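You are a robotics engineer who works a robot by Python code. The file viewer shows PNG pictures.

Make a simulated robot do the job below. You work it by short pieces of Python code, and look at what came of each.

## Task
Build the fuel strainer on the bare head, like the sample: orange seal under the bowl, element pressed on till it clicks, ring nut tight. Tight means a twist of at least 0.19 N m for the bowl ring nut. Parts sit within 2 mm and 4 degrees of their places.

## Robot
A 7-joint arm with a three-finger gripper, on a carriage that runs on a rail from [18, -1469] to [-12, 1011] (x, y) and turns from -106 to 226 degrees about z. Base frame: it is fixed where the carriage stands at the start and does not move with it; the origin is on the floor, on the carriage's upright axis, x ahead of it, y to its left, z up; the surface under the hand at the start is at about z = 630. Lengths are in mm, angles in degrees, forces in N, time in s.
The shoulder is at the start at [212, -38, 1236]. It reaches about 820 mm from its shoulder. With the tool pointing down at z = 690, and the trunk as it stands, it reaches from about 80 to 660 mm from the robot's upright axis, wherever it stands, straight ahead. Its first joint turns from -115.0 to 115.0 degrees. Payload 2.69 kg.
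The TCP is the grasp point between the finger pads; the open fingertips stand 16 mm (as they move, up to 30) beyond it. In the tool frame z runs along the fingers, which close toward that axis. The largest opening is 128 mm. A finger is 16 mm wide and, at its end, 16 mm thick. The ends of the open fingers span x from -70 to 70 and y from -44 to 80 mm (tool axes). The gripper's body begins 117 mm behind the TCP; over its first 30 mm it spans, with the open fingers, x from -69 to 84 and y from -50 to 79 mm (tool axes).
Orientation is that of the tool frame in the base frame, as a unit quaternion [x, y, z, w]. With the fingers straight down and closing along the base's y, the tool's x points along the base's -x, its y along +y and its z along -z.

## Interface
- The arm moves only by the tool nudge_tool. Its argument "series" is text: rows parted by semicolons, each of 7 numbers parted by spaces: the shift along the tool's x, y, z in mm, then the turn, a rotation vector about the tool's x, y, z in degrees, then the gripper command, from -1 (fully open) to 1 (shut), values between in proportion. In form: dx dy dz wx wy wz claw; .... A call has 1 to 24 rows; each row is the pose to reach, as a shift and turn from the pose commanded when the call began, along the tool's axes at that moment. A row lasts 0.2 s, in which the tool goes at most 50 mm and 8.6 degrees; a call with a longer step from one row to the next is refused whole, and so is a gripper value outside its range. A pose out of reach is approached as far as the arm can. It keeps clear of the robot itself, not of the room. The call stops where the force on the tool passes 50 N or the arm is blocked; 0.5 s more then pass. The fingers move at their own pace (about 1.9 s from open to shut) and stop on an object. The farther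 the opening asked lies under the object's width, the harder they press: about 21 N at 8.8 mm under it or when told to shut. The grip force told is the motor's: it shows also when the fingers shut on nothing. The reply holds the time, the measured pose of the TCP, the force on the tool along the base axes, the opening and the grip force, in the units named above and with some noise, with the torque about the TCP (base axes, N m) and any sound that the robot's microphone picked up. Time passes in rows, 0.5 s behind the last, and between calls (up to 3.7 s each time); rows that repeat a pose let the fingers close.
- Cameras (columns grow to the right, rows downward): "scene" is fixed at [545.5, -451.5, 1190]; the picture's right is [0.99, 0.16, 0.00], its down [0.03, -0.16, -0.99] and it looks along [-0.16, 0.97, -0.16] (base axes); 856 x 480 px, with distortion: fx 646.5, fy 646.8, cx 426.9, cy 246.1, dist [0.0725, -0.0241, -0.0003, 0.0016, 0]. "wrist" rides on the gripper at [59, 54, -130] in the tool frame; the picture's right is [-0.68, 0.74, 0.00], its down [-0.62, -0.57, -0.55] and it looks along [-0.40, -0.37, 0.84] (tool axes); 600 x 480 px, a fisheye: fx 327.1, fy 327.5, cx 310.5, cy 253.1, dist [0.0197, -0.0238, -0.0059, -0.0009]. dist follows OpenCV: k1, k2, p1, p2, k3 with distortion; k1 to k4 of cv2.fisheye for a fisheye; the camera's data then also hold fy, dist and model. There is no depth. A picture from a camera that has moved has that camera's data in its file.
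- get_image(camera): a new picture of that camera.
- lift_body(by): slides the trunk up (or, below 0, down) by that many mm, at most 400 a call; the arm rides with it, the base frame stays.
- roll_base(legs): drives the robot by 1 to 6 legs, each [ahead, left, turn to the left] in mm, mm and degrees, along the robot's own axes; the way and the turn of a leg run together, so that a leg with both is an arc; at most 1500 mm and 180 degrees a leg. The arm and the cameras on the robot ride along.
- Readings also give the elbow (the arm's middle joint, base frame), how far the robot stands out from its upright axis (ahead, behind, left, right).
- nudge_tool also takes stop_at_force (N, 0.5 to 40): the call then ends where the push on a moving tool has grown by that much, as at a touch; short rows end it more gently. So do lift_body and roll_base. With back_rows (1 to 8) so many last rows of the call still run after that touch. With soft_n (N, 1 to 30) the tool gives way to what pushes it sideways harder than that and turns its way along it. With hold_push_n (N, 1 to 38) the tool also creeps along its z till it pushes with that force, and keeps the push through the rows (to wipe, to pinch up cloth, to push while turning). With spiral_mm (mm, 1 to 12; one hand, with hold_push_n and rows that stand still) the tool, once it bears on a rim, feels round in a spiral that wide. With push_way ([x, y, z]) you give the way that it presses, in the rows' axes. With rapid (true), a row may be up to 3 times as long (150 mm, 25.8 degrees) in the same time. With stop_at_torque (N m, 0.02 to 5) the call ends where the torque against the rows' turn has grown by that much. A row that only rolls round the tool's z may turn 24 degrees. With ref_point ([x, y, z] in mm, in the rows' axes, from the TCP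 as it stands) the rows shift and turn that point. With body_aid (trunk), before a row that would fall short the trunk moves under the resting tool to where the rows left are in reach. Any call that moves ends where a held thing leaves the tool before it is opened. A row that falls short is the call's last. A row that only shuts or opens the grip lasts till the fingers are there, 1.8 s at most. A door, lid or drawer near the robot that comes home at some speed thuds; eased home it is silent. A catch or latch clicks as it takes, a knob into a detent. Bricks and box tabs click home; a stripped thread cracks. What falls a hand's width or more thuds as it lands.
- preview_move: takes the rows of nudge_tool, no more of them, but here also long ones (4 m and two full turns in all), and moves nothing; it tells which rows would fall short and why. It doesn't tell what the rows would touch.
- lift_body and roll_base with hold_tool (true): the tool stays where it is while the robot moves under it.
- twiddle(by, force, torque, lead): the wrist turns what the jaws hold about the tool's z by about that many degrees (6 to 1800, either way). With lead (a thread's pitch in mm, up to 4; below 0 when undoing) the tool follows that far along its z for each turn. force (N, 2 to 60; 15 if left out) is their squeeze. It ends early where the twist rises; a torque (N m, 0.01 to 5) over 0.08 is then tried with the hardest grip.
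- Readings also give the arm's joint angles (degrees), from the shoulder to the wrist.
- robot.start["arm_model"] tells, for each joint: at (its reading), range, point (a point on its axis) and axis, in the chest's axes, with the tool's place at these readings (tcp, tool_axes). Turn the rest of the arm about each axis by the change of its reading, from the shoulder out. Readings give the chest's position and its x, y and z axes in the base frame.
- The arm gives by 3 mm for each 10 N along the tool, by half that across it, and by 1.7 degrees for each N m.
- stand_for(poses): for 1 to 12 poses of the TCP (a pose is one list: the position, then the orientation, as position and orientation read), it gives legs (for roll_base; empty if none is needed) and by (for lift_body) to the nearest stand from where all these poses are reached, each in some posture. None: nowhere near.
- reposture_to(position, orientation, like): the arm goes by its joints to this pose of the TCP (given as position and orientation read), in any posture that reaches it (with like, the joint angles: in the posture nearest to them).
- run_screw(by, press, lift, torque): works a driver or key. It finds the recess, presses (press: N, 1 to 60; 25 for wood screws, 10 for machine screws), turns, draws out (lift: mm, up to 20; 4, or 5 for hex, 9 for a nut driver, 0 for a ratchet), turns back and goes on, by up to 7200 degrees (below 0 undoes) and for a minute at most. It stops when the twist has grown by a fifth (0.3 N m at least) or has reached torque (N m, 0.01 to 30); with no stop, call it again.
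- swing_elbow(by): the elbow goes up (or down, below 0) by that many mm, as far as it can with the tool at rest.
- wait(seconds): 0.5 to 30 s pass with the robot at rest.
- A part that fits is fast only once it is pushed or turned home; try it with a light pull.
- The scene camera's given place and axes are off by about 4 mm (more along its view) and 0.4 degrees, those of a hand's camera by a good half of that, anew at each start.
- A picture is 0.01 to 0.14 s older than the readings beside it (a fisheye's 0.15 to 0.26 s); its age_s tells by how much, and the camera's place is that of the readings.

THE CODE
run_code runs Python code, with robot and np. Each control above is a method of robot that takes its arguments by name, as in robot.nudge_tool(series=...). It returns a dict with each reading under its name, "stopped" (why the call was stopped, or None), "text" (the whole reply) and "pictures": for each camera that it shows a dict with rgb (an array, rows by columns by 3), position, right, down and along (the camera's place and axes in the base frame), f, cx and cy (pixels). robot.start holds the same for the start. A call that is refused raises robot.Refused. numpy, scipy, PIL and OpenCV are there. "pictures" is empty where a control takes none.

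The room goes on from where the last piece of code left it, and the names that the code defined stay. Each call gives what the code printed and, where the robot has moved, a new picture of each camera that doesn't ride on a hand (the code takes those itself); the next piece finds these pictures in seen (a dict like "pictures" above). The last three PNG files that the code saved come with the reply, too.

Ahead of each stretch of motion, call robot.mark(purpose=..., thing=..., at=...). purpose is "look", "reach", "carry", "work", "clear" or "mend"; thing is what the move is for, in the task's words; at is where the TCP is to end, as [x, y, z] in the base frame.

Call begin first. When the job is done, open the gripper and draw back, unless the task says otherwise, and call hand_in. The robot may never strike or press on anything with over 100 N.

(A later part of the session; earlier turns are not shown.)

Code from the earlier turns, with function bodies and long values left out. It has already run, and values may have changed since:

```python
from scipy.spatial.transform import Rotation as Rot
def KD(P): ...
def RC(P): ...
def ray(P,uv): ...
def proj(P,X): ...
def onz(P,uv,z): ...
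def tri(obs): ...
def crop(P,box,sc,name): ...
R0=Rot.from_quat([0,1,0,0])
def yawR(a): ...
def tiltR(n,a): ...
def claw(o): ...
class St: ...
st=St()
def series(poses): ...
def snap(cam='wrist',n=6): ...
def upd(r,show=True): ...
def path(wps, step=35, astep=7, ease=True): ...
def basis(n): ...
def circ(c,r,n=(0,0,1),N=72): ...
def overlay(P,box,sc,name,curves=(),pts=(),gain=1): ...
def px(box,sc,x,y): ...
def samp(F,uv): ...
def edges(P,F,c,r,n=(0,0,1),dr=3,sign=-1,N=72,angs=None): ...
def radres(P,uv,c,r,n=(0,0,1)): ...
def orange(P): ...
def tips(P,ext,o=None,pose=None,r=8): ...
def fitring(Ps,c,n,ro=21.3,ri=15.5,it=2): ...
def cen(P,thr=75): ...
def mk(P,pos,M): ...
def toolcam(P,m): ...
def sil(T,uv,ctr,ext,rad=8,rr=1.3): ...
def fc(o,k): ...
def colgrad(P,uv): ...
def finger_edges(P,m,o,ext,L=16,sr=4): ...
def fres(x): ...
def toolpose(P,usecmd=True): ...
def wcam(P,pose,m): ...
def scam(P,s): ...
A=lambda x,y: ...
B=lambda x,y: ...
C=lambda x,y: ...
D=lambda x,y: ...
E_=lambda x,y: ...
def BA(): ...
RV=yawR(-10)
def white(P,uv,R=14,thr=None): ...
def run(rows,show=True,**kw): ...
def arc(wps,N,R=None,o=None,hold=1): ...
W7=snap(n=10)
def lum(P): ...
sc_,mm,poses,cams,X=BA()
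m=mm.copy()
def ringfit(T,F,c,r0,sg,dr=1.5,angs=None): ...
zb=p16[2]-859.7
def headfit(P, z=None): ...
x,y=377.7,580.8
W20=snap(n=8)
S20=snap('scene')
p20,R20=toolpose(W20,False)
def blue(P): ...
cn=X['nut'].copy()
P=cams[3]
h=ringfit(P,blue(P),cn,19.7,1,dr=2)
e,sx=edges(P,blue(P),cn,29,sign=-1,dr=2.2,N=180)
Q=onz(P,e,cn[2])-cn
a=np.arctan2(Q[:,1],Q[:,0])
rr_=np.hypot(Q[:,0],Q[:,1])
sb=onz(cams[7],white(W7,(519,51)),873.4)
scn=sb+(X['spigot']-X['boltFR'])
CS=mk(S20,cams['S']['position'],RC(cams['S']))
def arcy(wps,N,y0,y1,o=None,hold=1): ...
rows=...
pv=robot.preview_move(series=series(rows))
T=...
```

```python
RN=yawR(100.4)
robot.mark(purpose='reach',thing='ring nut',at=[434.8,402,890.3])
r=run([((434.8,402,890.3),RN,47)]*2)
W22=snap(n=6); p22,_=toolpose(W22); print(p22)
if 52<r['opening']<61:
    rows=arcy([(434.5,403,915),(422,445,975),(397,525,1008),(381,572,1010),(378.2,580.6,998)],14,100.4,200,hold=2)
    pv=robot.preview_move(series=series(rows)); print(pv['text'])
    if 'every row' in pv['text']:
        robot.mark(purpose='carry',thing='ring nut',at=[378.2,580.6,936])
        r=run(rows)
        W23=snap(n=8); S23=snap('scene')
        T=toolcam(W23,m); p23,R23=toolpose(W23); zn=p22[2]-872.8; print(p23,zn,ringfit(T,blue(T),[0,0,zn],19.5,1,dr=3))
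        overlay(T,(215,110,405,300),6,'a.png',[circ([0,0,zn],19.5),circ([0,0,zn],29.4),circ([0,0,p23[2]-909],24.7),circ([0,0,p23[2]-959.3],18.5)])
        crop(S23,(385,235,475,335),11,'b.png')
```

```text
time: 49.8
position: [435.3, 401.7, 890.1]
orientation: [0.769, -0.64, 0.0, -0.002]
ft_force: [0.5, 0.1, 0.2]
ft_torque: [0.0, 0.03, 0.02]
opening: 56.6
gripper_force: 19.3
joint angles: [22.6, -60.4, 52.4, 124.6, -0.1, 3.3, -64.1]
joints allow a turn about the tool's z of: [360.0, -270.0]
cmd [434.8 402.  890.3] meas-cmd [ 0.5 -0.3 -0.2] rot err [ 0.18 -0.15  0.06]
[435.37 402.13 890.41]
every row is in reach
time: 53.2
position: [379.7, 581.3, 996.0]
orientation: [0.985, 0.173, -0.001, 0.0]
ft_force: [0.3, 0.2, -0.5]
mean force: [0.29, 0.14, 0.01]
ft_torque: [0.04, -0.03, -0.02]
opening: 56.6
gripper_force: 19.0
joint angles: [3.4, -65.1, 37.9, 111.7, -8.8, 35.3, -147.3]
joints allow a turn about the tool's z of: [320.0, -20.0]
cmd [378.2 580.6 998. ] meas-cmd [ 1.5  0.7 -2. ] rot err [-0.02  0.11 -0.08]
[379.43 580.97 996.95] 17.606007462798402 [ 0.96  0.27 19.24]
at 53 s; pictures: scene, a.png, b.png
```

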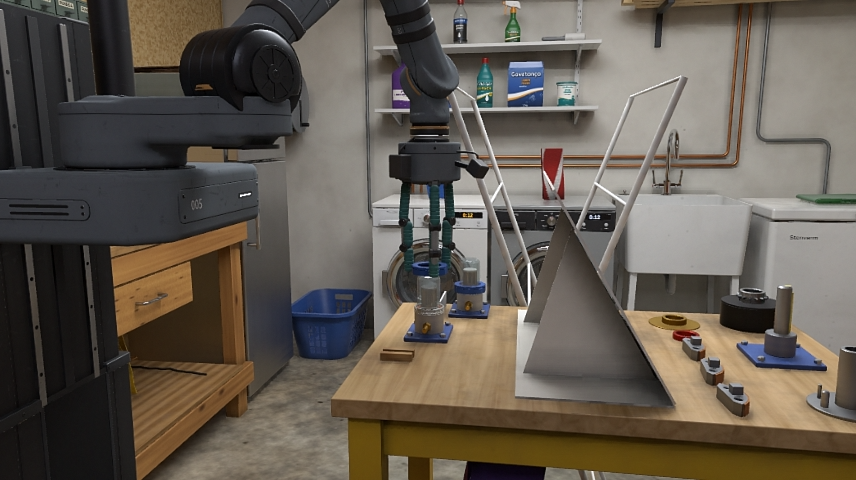

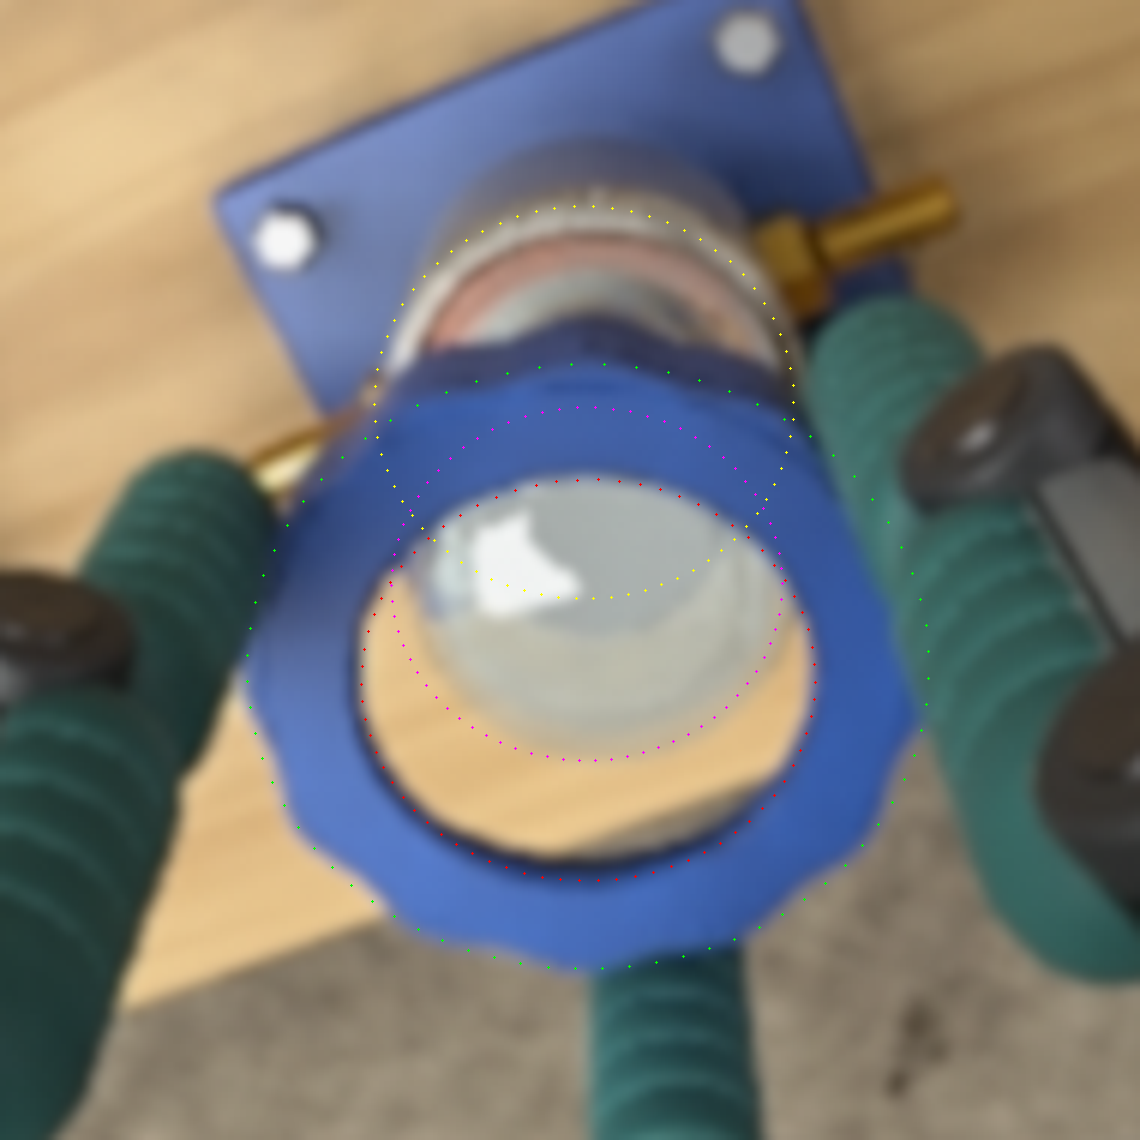

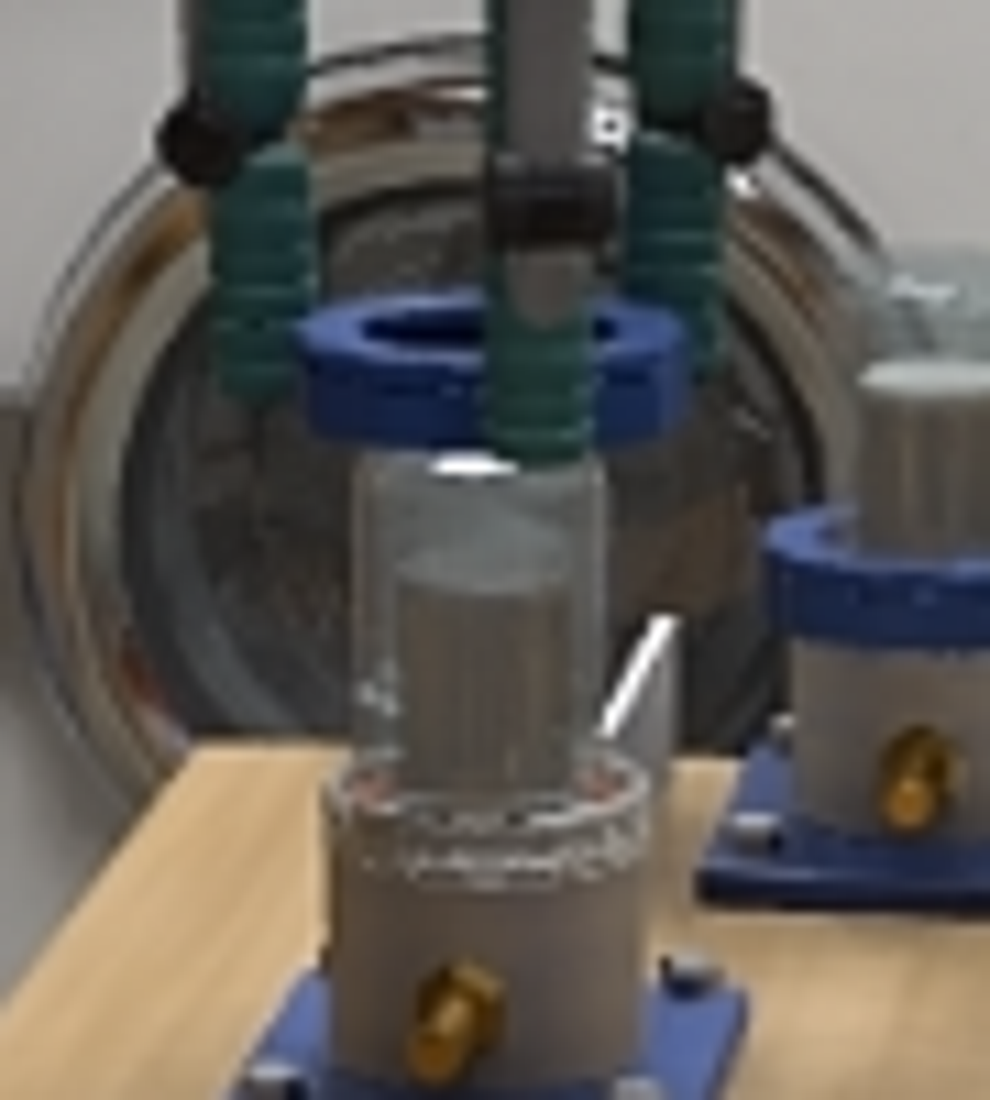

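```python
R2h=yawR(200)
rows=[((376.6,580.3,994),R2h,47),((376.2,580.3,989.5),R2h,47),((376.2,580.3,985.5),R2h,47),((376.2,580.3,982.5),R2h,47),((376.2,580.3,979),R2h,47)]
zs=np.linspace(974,943,7); rows+=[((376.2+0.4*(i+1)/7,580.3,z),R2h,47) for i,z in enumerate(zs)]
r=run(rows,stop_at_force=3)
W24=snap(n=8); S24=snap('scene')
T=toolcam(W24,m); p24,R24=toolpose(W24,False); print(p24)
overlay(T,(215,110,405,300),6,'a.png',[circ([0,0,zn],19.5),circ([0,0,zn],29.4),circ([0,0,p24[2]-909],24.7),circ([0,0,p24[2]-959.3],18.5)])
crop(S24,(385,245,475,345),11,'b.png')
```

```text
time: 56.0
position: [377.0, 580.3, 943.1]
orientation: [0.985, 0.173, -0.001, 0.0]
ft_force: [-0.2, 0.1, 0.6]
ft_torque: [-0.01, 0.01, -0.02]
opening: 56.6
gripper_force: 19.4
joint angles: [4.2, -66.2, 46.8, 111.2, -6.1, 25.6, -144.5]
joints allow a turn about the tool's z of: [310.0, -20.0]
cmd [376.6 580.3 943. ] meas-cmd [0.4 0.  0.1] rot err [-0.02  0.11 -0.08]
[377.54 581.1  943.02]
at 56 s; pictures: scene, a.png, b.png
```

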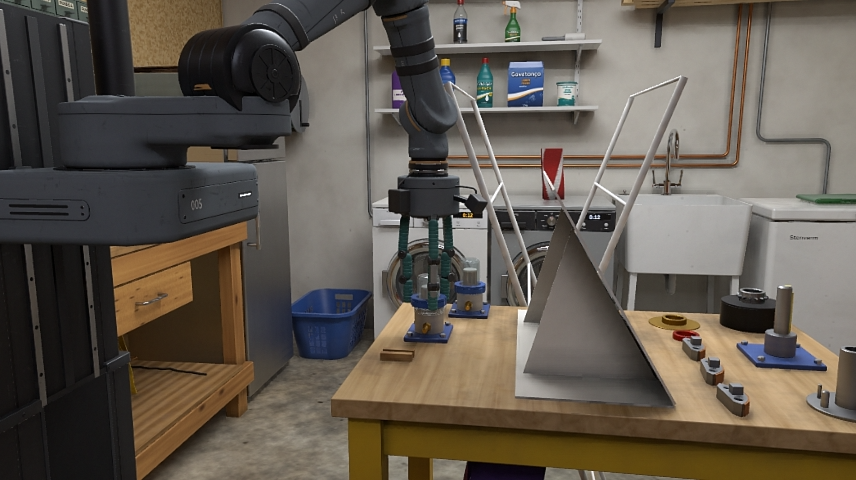

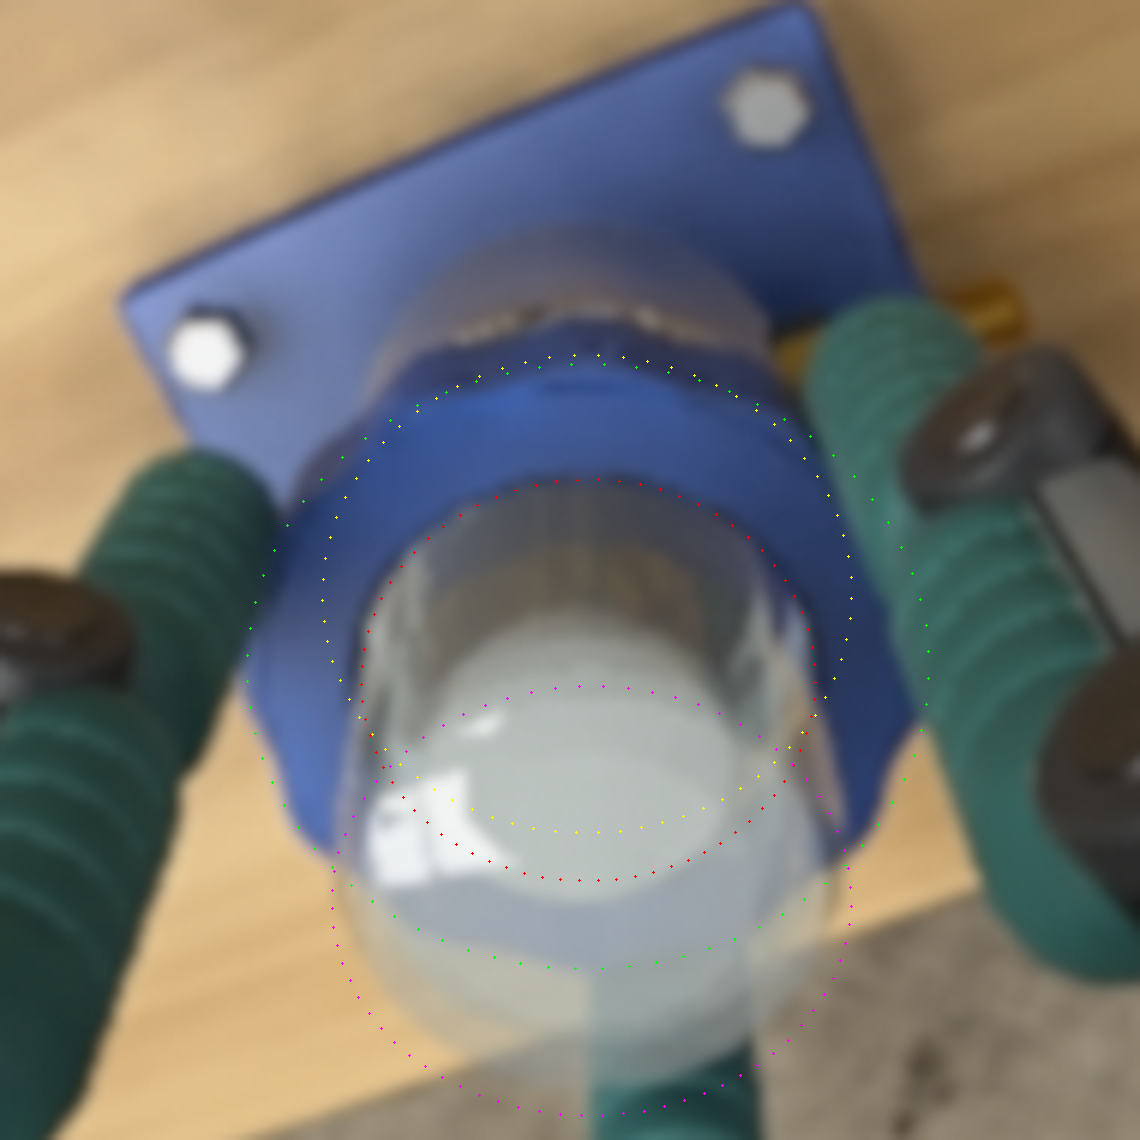

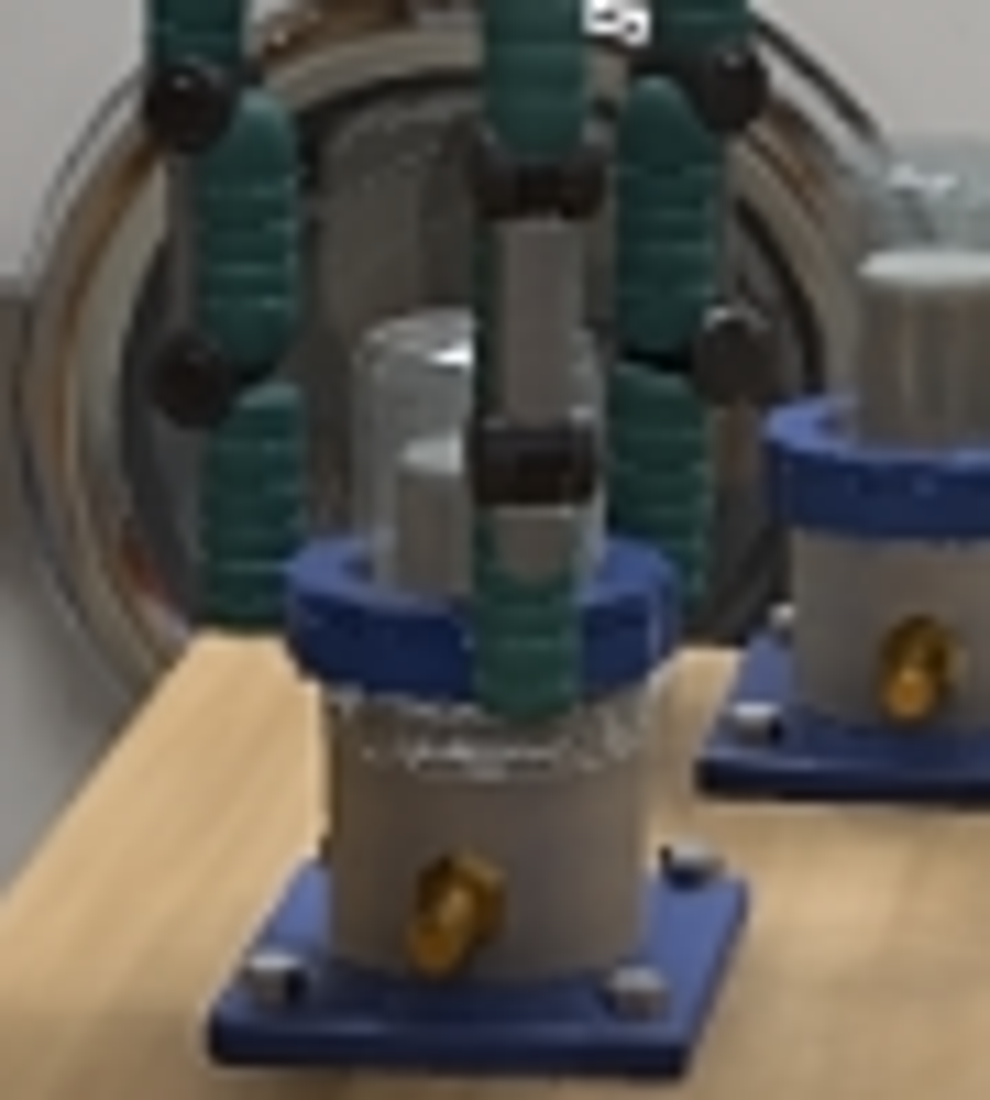

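```python
def headoff(P,pose=None,names=('boltBR','boltFR')):
    p,R=pose or toolpose(P); C=wcam(P,(p,R),m); ds=[]
    for n in names:
        uv=white(P,proj(C,X[n]),R=12); ds.append(onz(C,uv,X[n][2])-X[n])
    d=X['spigot']+np.mean(ds,0)-(p+R.apply([0.5,0,25])); print(ds,'head - nut',d[:2]); return d[:2]
d=np.clip(headoff(W24),-1,1)
d=0.5*d+0.5*np.array([0.55,0.2]); print(d)
x,y=st.p[:2]+d
robot.mark(purpose='carry',thing='ring nut',at=[x,y,936])
r=run([((x,y,z),R2h,47) for z in np.arange(942,930,-0.9)],stop_at_force=5)
W25=snap(n=8); S25=snap('scene')
T=toolcam(W25,m); p25,R25=toolpose(W25,False); print(p25); headoff(W25)
overlay(T,(215,110,405,300),6,'a.png',[circ([0,0,zn],19.5),circ([0,0,zn],29.4)])
crop(S25,(385,245,475,345),11,'b.png')
```

```text
[array([-0.17, -0.98,  0.  ]), array([0.86, 0.47, 0.  ])] head - nut [ 1.39 -1.01]
[ 0.78 -0.4 ]
time: 57.7
position: [377.5, 581.3, 939.1]
orientation: [0.985, 0.173, -0.001, -0.001]
ft_force: [-0.5, -0.5, -0.1]
ft_torque: [0.0, 0.05, 0.0]
opening: 56.6
gripper_force: 19.0
joint angles: [4.3, -66.2, 47.5, 111.0, -6.0, 24.9, -144.4]
joints allow a turn about the tool's z of: [320.0, -20.0]
stopped in row 6: the force on the tool changed by as much as was asked; the commanded pose now lies on the row's line, as far along as the tool got
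cmd [377.37 579.9  939.1 ] meas-cmd [0.13 1.4  0.  ] rot err [ 0.09  0.13 -0.08]
[377.92 580.58 938.66]
[array([-1.03, -0.57,  0.  ]), array([-0.19, -0.27,  0.  ])] head - nut [-0.07 -0.71]
at 58 s; pictures: scene, a.png, b.png
```

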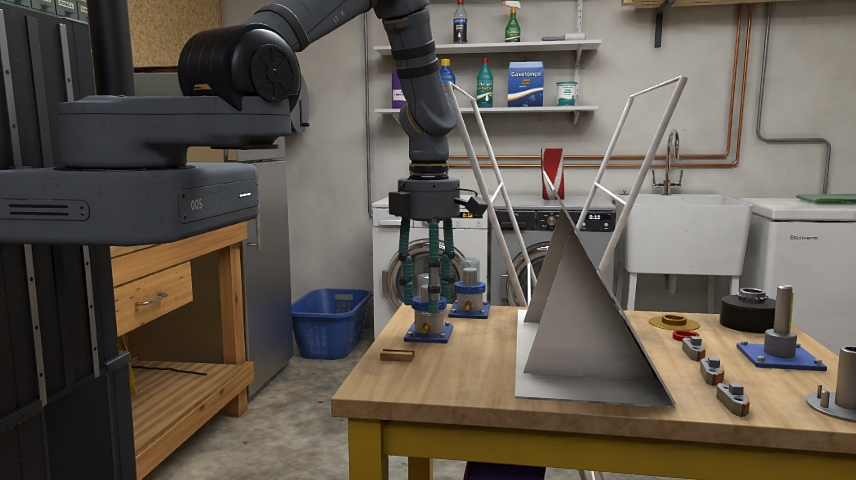

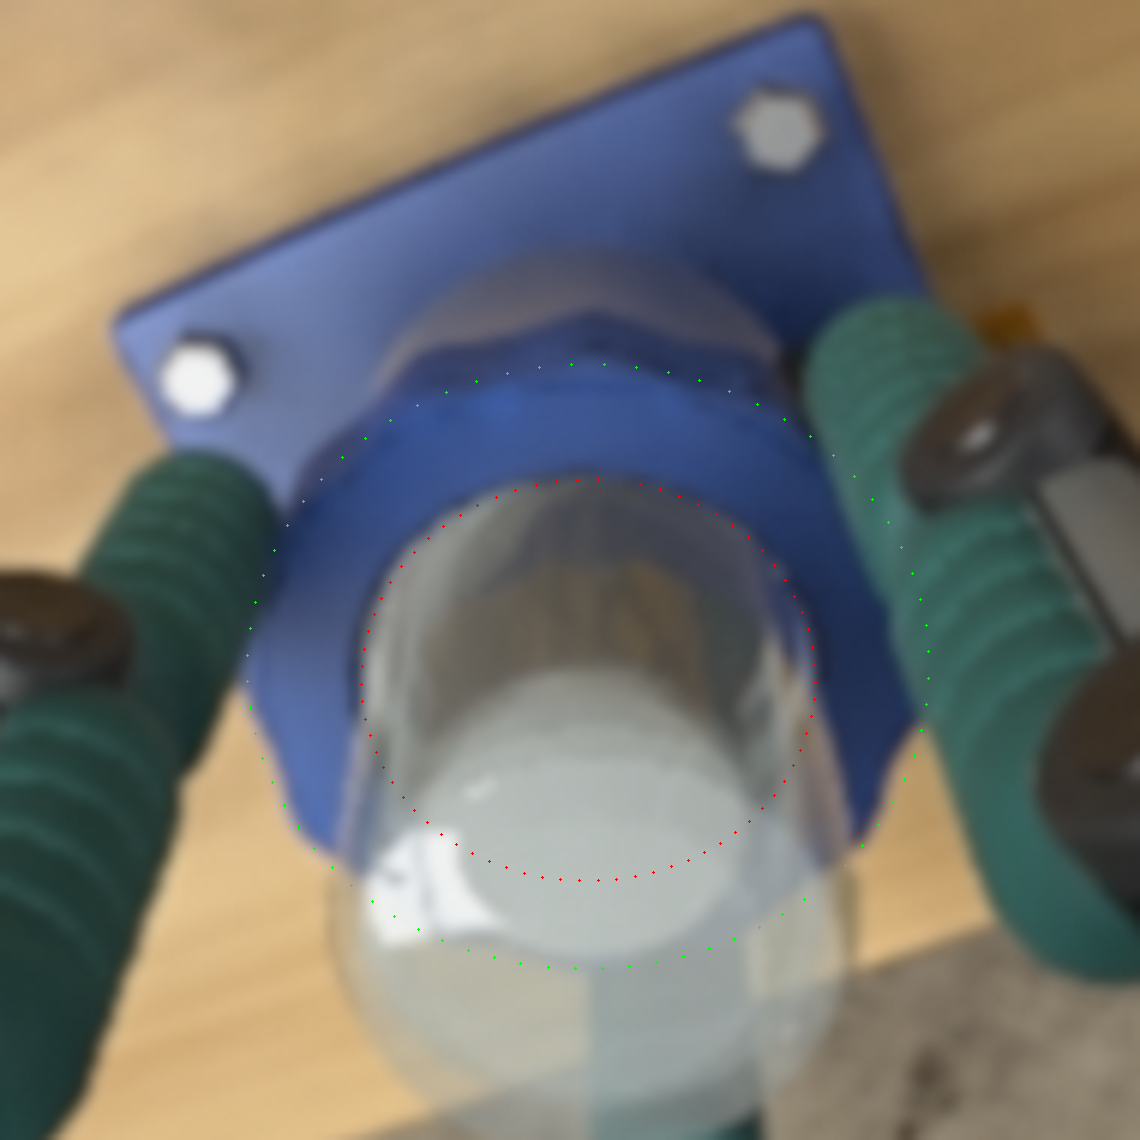

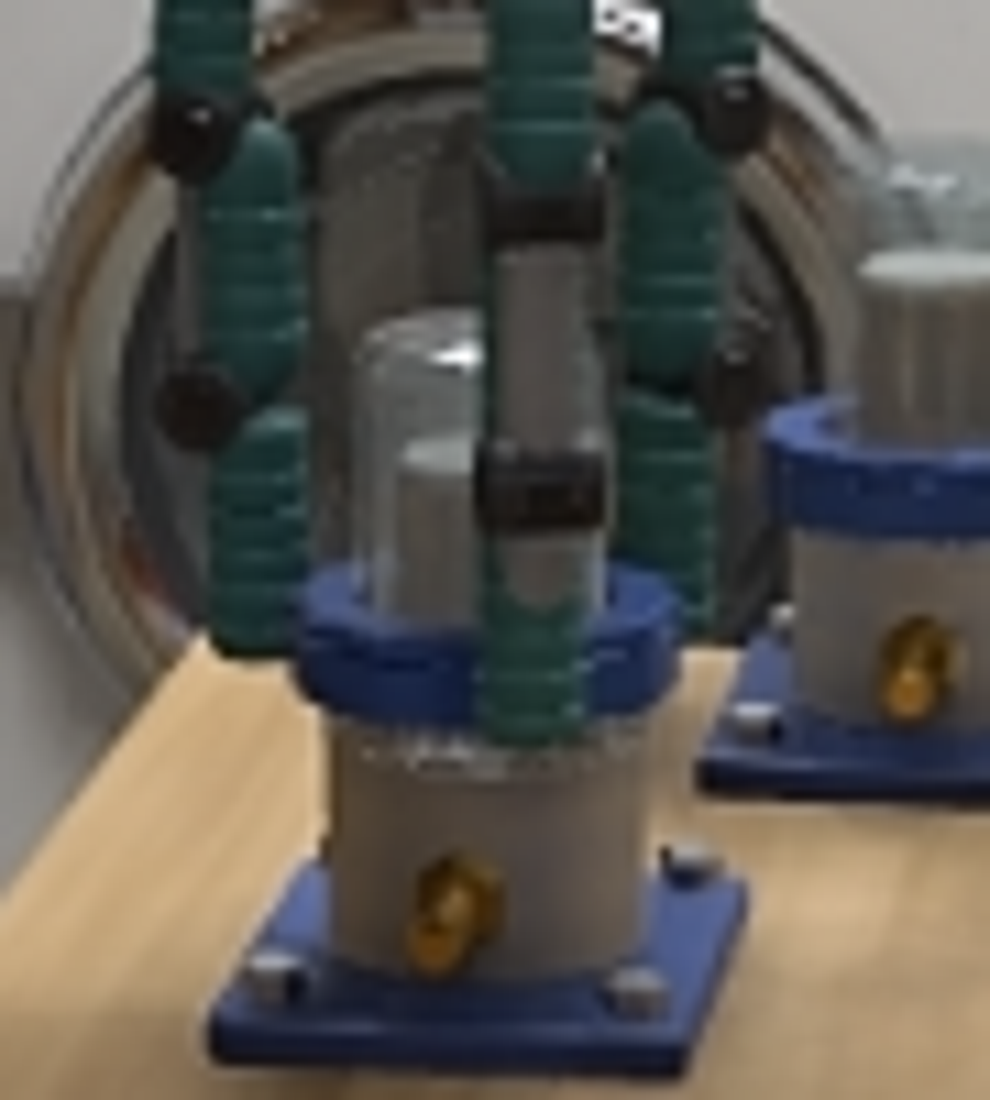

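```python
def turn(angs,o=47,dz=None,**kw):
    dz=np.zeros(len(angs)) if dz is None else dz
    s='; '.join('0 0 %.3f 0 0 %.2f %.4f'%(z,a,claw(o)) for a,z in zip(angs,dz))
    r=robot.nudge_tool(series=s,**kw); upd(r,False)
    print('\n'.join(l for l in r['text'].split('\n') if not l.startswith(('elbow','trunk','robot x','stands','chest'))))
    st.p=st.mp.copy(); st.R=st.mR; st.o=o
    print('yaw/pitch/roll',(st.mR*R0.inv()).as_euler('zyx',degrees=True))
    return r
def look():
    Wk=snap(n=6); Sk=snap('scene'); print(toolpose(Wk,False)[0])
    overlay(toolcam(Wk,m),(215,110,405,320),5,'a.png',[circ([0,0,zn],19.5),circ([0,0,zn],29.4)])
    crop(Sk,(385,245,495,345),10,'b.png'); return Wk,Sk
robot.mark(purpose='work',thing='ring nut',at=[378,580.4,933])
r=turn([6,18,33,48,63,78,93,108,120],hold_push_n=5,stop_at_torque=0.15)
W26,S26=look()
```

```text
time: 59.9
position: [377.7, 580.3, 938.1]
orientation: [-0.643, 0.766, 0.0, 0.001]
ft_force: [-0.2, 0.2, 3.4]
ft_torque: [-0.02, 0.08, 0.05]
opening: 56.6
gripper_force: 18.8
joint angles: [1.9, -63.5, 46.9, 113.0, -5.8, 23.0, -24.2]
joints allow a turn about the tool's z of: [200.0, -140.0]
yaw/pitch/roll [80.02 -0.09  0.07]
[378.39 580.58 938.33]
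at 60 s; pictures: scene, a.png, b.png
```

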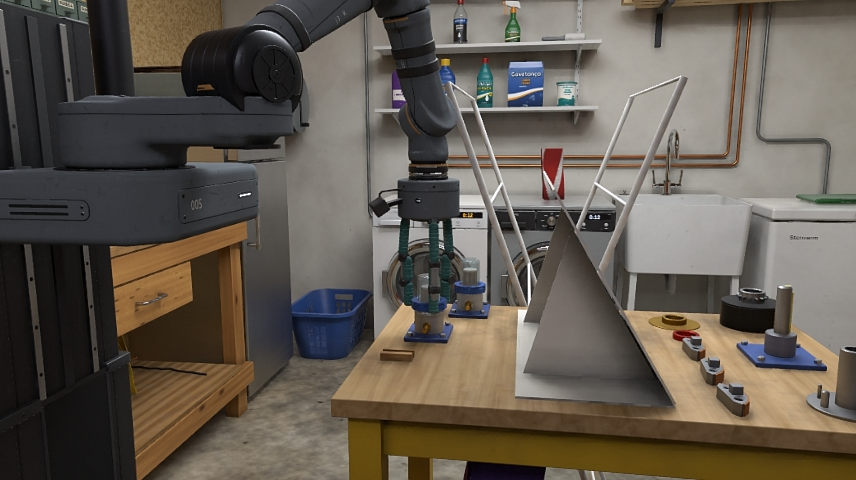

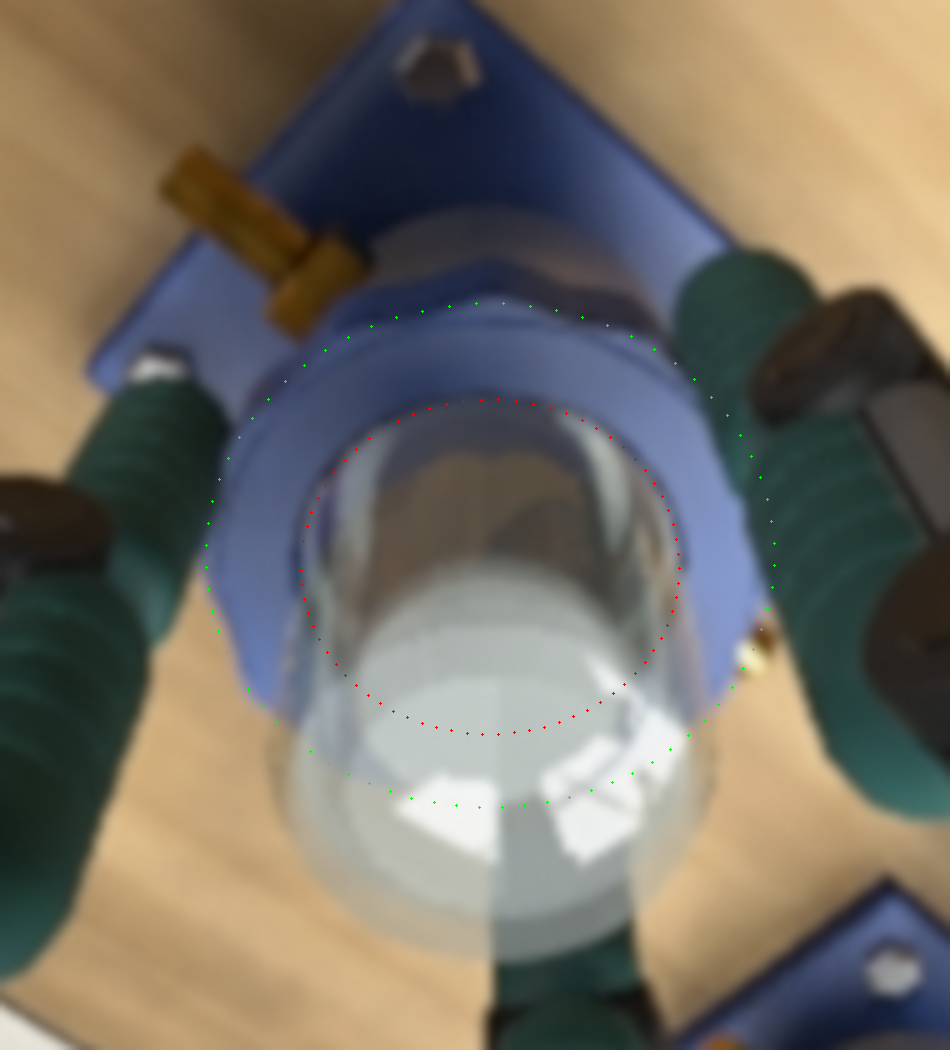

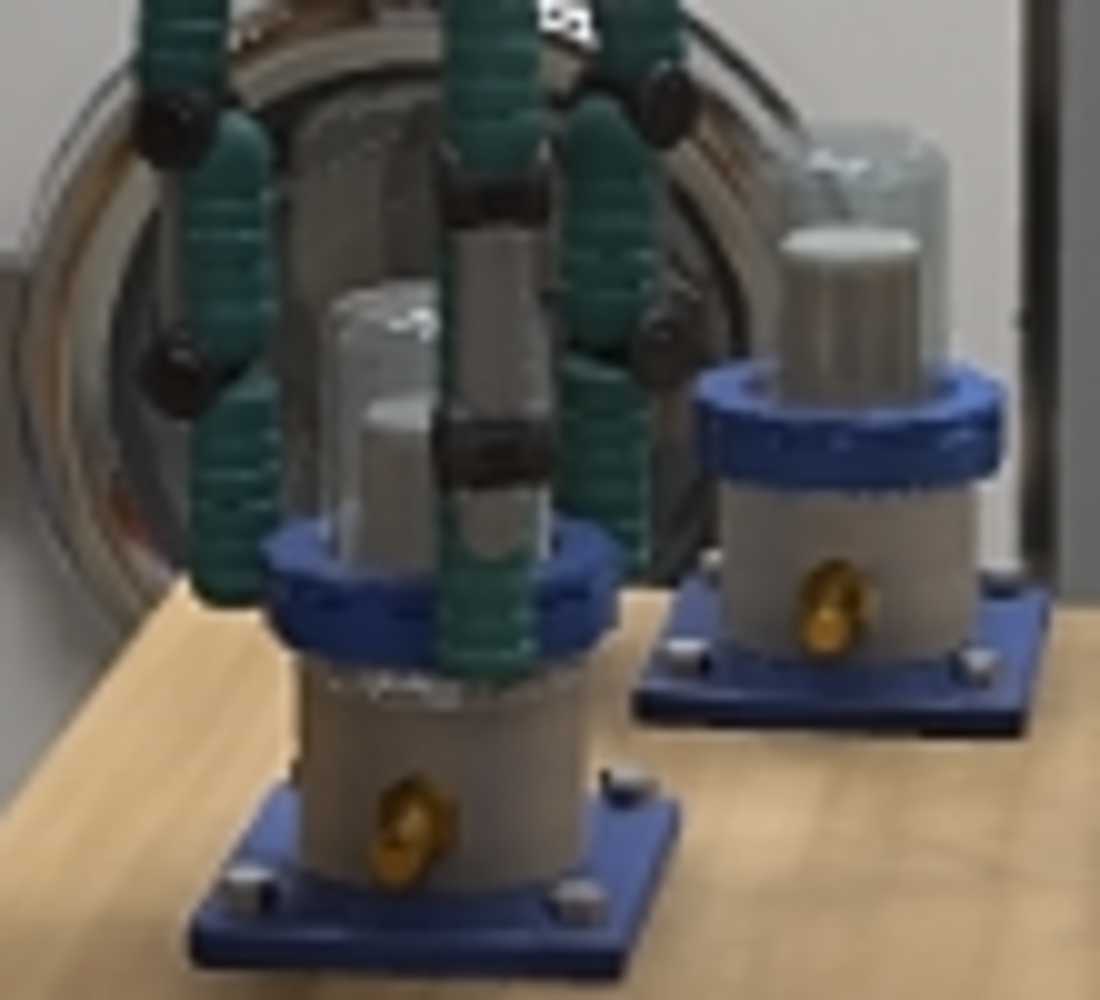

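```python
r=turn([8,24,42,60,78,96,114,132,150,168,180],hold_push_n=5,stop_at_torque=0.15)
W27,S27=look()
```

```text
time: 62.5
position: [378.2, 580.3, 936.2]
orientation: [0.767, 0.642, -0.001, 0.0]
ft_force: [-0.1, 0.2, 2.9]
ft_torque: [0.02, 0.01, 0.05]
opening: 56.6
gripper_force: 19.2
joint angles: [-3.8, -56.5, 46.0, 116.5, -5.4, 20.3, 155.7]
joints allow a turn about the tool's z of: [20.0, -320.0]
yaw/pitch/roll [-100.14    0.09   -0.07]
[378.64 581.11 937.33]
at 62 s; pictures: scene, a.png, b.png
```

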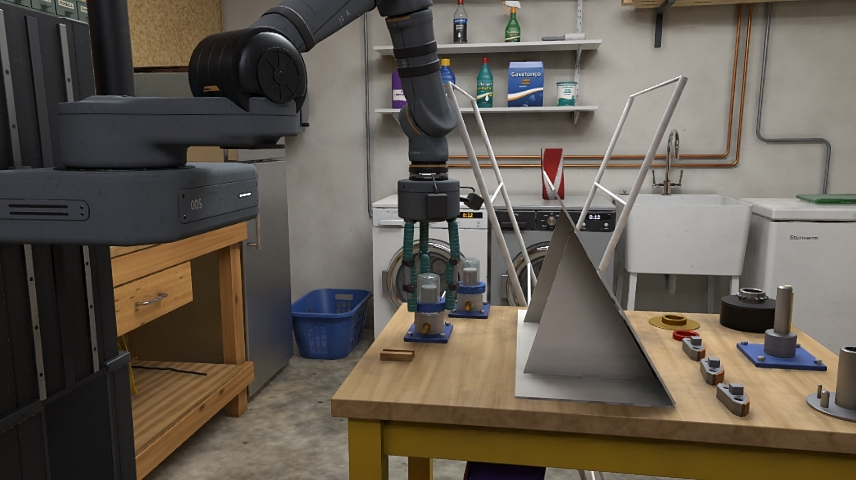

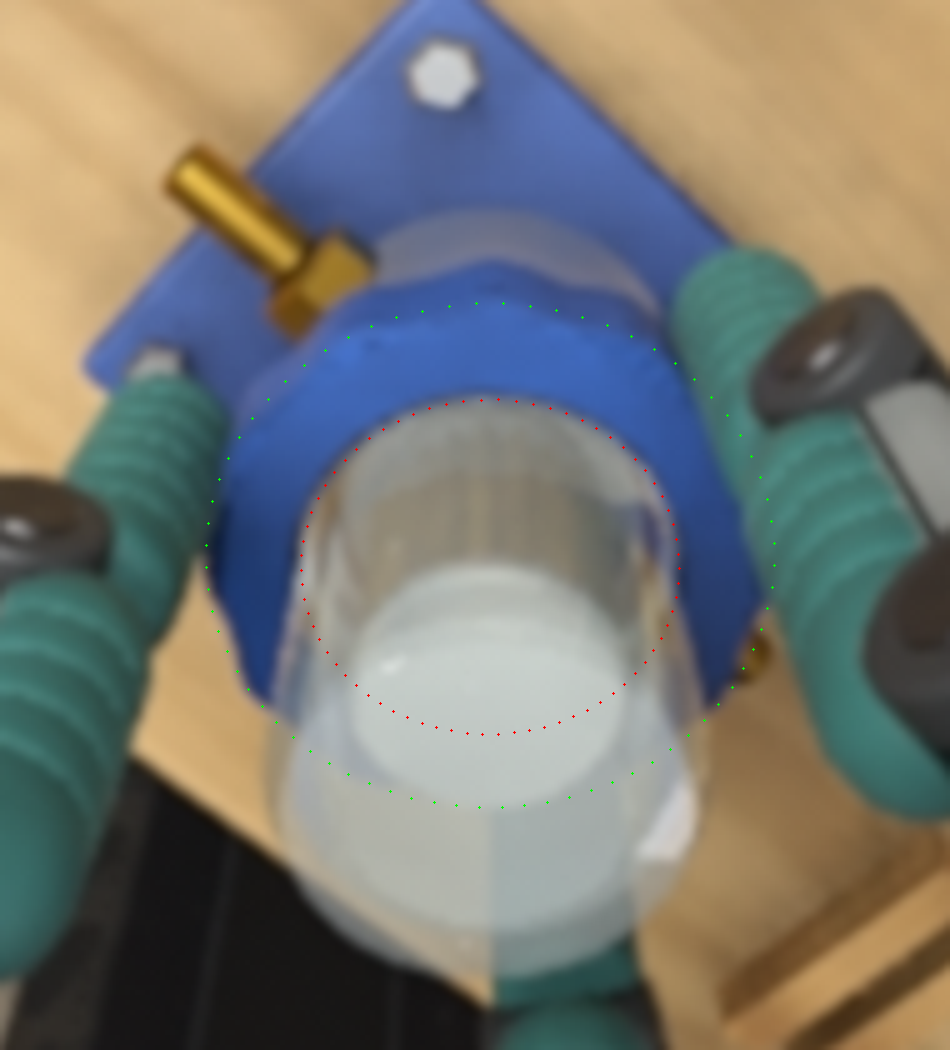

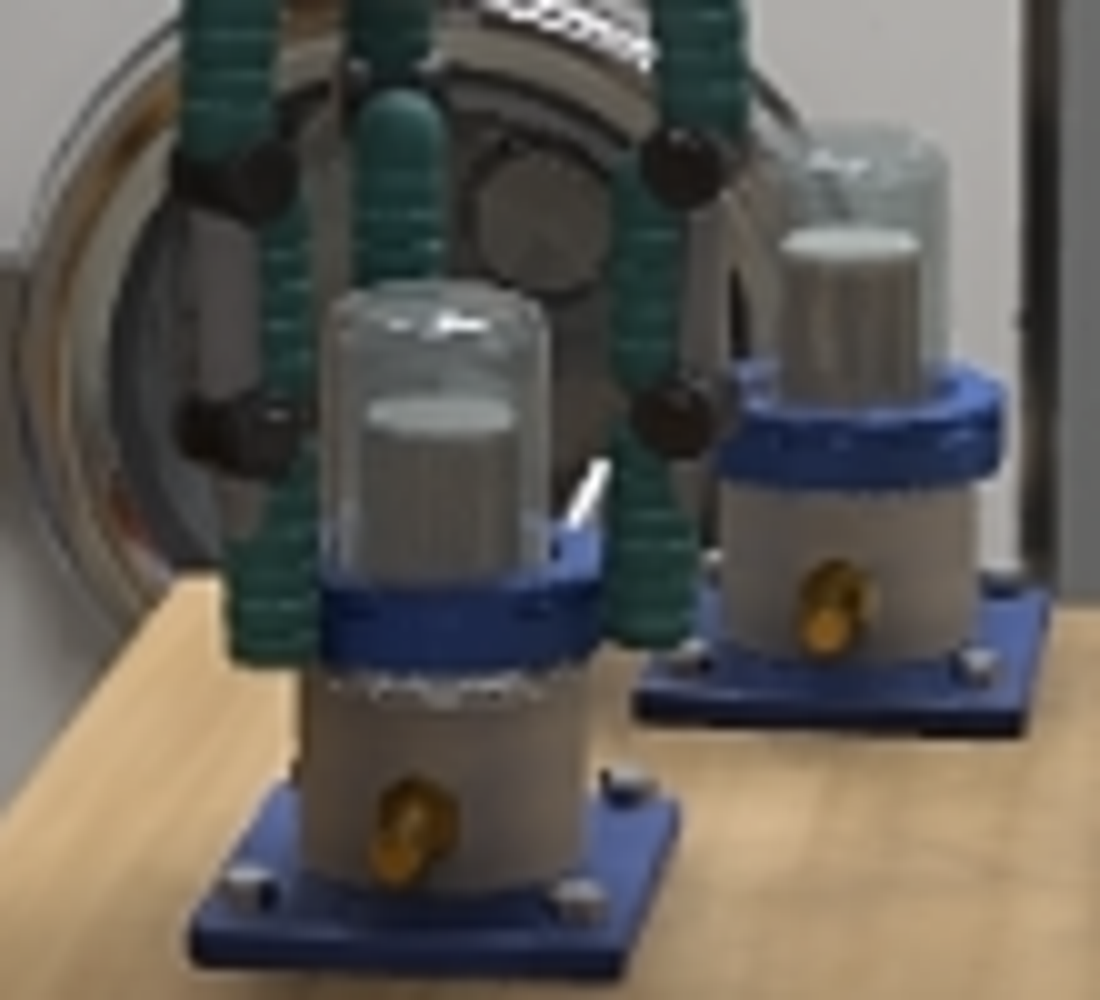

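```python
def regrip():
    back=[0]+list(-np.cumsum([12,20]+[23.6]*10+[20,12]))
    r=turn(back,o=68,dz=[-0.9]*len(back))
    if r['stopped']: return r
    return turn([0],o=47)
fw=list(np.cumsum([8,14]+[18.3]*14+[14,7.8]))
robot.mark(purpose='work',thing='ring nut',at=[378.3,580.5,935])
r=regrip()
if not r['stopped'] and 54<r['opening']<60:
    r=turn(fw,hold_push_n=4,stop_at_torque=0.15)
W28,S28=look()
```

```text
time: 66.3
position: [375.8, 580.6, 937.3]
orientation: [0.984, 0.177, -0.001, 0.001]
ft_force: [0.2, 0.1, -0.8]
ft_torque: [-0.01, -0.03, 0.01]
opening: 68.0
gripper_force: 0.0
joint angles: [1.8, -63.4, 47.3, 112.8, -5.5, 23.2, -144.7]
joints allow a turn about the tool's z of: [320.0, -20.0]
yaw/pitch/roll [-159.61    0.09   -0.13]
time: 67.0
position: [378.2, 580.2, 936.0]
orientation: [0.984, 0.177, -0.001, 0.001]
ft_force: [2.1, 0.4, 0.5]
mean force: [0.75, 0.39, -0.18]
ft_torque: [-0.03, -0.02, 0.04]
opening: 56.7
gripper_force: 18.6
joint angles: [1.8, -63.4, 47.2, 112.8, -5.7, 23.1, -144.6]
joints allow a turn about the tool's z of: [320.0, -20.0]
yaw/pitch/roll [-159.61    0.09   -0.13]
time: 71.0
position: [377.5, 580.8, 936.2]
orientation: [0.765, 0.644, 0.0, 0.0]
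ft_force: [4.5, 0.7, 6.6]
ft_torque: [-0.05, 0.01, 0.04]
opening: 56.7
gripper_force: 19.2
joint angles: [-9.5, -49.2, 45.3, 120.1, -4.4, 16.8, 154.7]
joints allow a turn about the tool's z of: [20.0, -320.0]
yaw/pitch/roll [-99.82   0.    -0.  ]
[378.13 580.86 936.2 ]
at 71 s; pictures: scene, a.png, b.png
```

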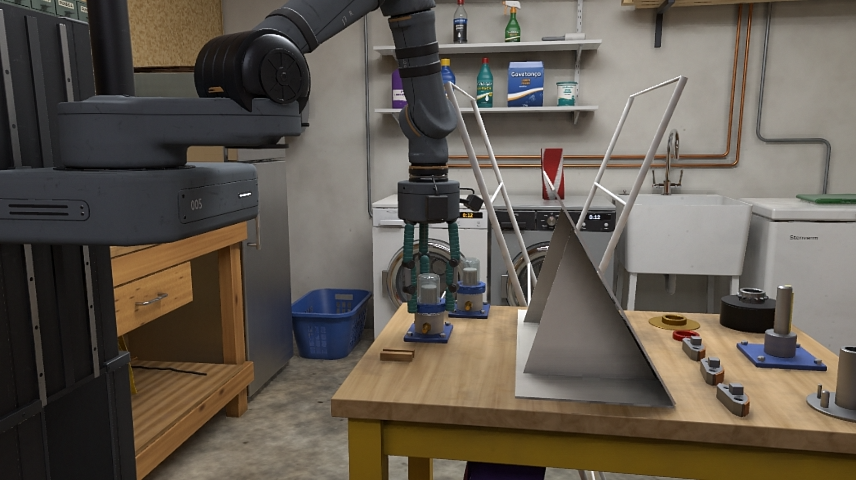

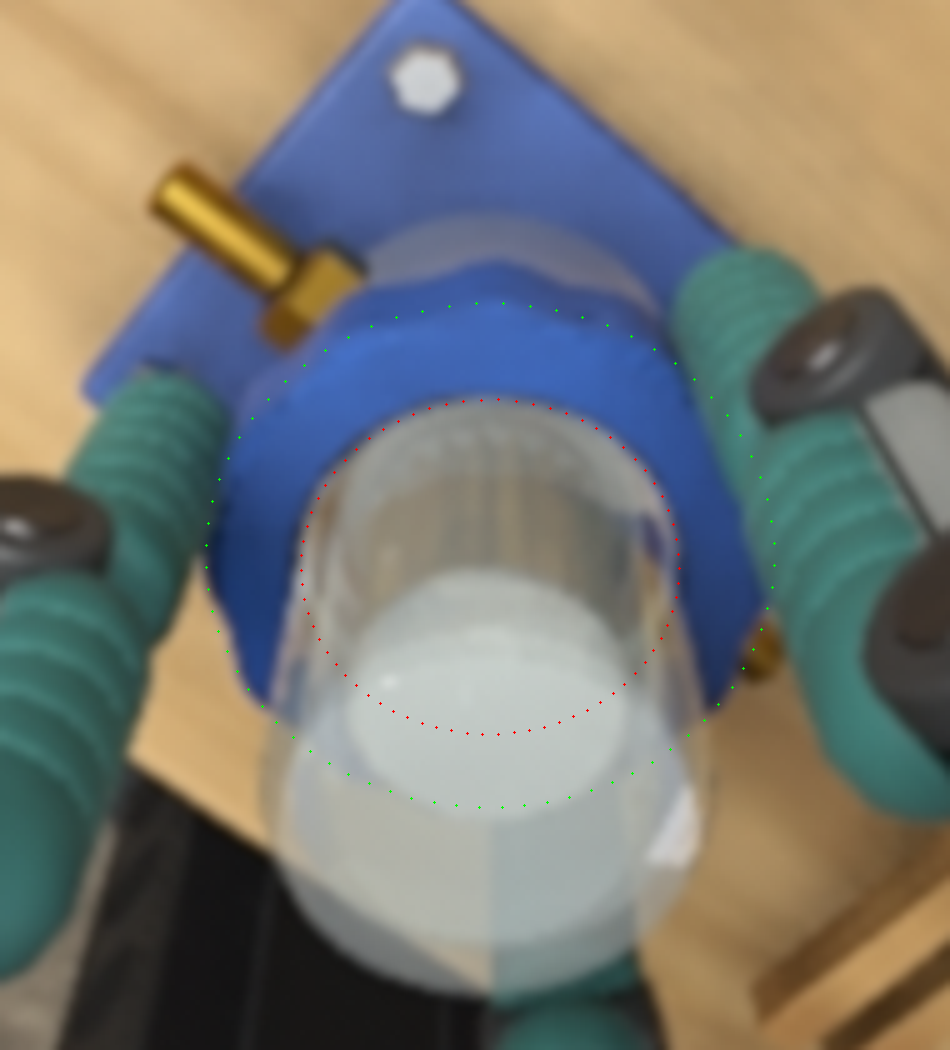

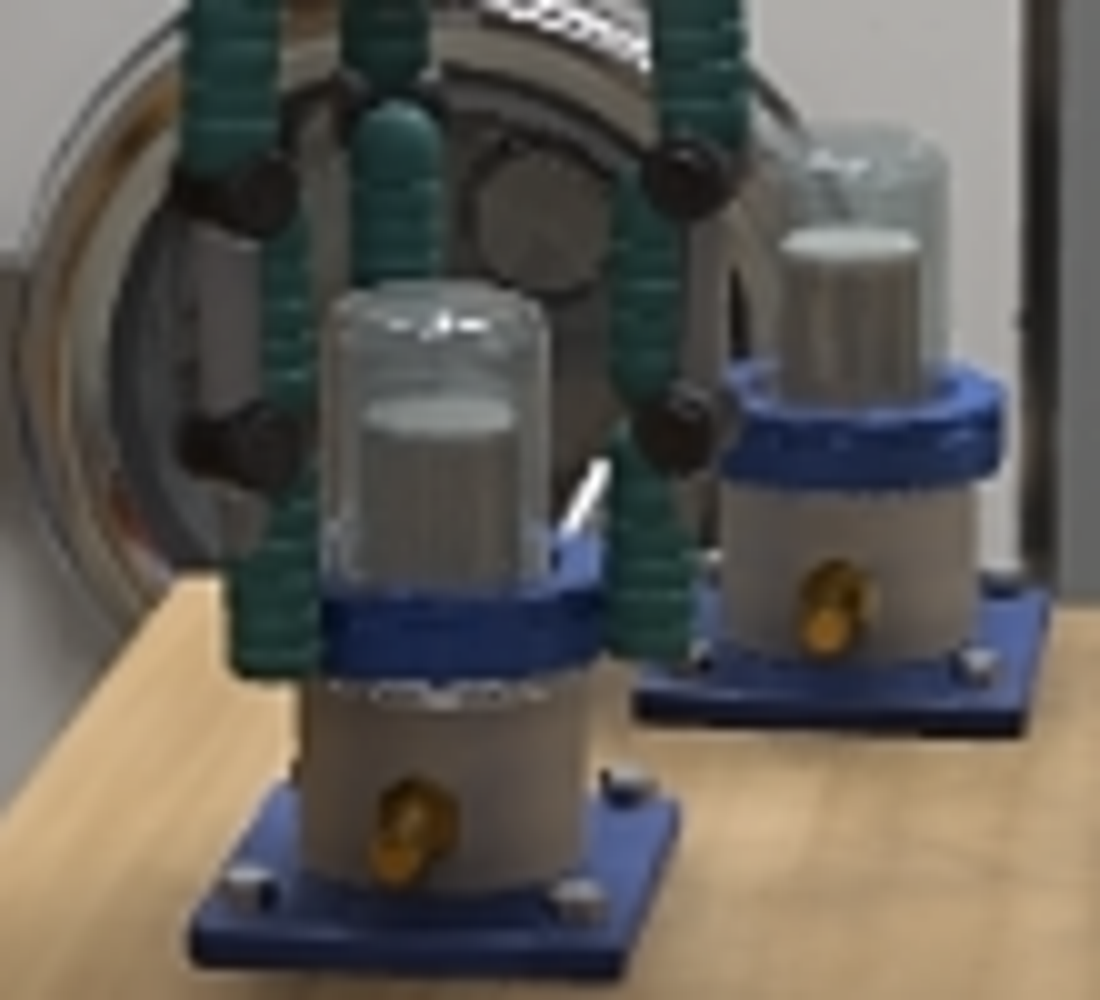

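```python
def turn(angs,o=47,shift=(0,0,0),**kw):
    d=st.mR.inv().apply(shift)
    s='; '.join('%.3f %.3f %.3f 0 0 %.2f %.4f'%(*d,a,claw(o)) for a in angs)
    r=robot.nudge_tool(series=s,**kw); upd(r,False)
    print('\n'.join(l for l in r['text'].split('\n') if not l.startswith(('elbow','trunk','robot x','stands','chest'))))
    st.p=st.mp.copy(); st.R=st.mR; st.o=o
    print('yaw/pitch/roll',(st.mR*R0.inv()).as_euler('zyx',degrees=True))
    return r
def regrip(shift,steps=[12,20]+[23.6]*10+[20,12]):
    r=turn([0]+list(-np.cumsum(steps)),o=68,shift=shift)
    if r['stopped']: return r
    return turn([0],o=47)
robot.mark(purpose='work',thing='ring nut',at=[378.3,580.5,934])
r=regrip((0.7,0.1,1.4))
if not r['stopped'] and 54<r['opening']<60:
    r=turn(list(np.cumsum([7.5]+[15]*19+[7.5])),hold_push_n=4,stop_at_torque=0.15)
W29,S29=look()
```

```text
time: 74.4
position: [377.0, 580.6, 936.3]
orientation: [0.984, 0.176, 0.0, 0.0]
ft_force: [-0.3, 0.0, -0.2]
ft_torque: [-0.01, -0.03, -0.02]
opening: 68.2
gripper_force: 0.0
joint angles: [0.0, -61.2, 47.1, 114.2, -5.0, 21.7, -145.0]
joints allow a turn about the tool's z of: [320.0, -20.0]
yaw/pitch/roll [-159.72    0.     -0.  ]
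time: 75.1
position: [377.4, 580.9, 936.4]
orientation: [0.984, 0.176, 0.0, 0.0]
ft_force: [0.5, 0.0, -0.2]
mean force: [0.37, 0.01, 0.21]
ft_torque: [0.03, -0.05, -0.01]
opening: 56.8
gripper_force: 19.0
joint angles: [0.0, -61.1, 47.1, 114.1, -5.0, 21.7, -145.0]
joints allow a turn about the tool's z of: [320.0, -20.0]
yaw/pitch/roll [-159.72    0.     -0.  ]
time: 79.8
position: [377.5, 579.8, 932.9]
orientation: [0.767, 0.641, -0.001, -0.001]
ft_force: [0.3, 0.3, 3.4]
ft_torque: [-0.05, -0.01, 0.0]
opening: 56.8
gripper_force: 18.5
joint angles: [-14.4, -42.4, 44.8, 122.7, -3.2, 14.4, 153.2]
joints allow a turn about the tool's z of: [20.0, -320.0]
yaw/pitch/roll [-100.23    0.16    0.01]
[377.92 580.76 933.33]
at 80 s; pictures: scene, a.png, b.png
```

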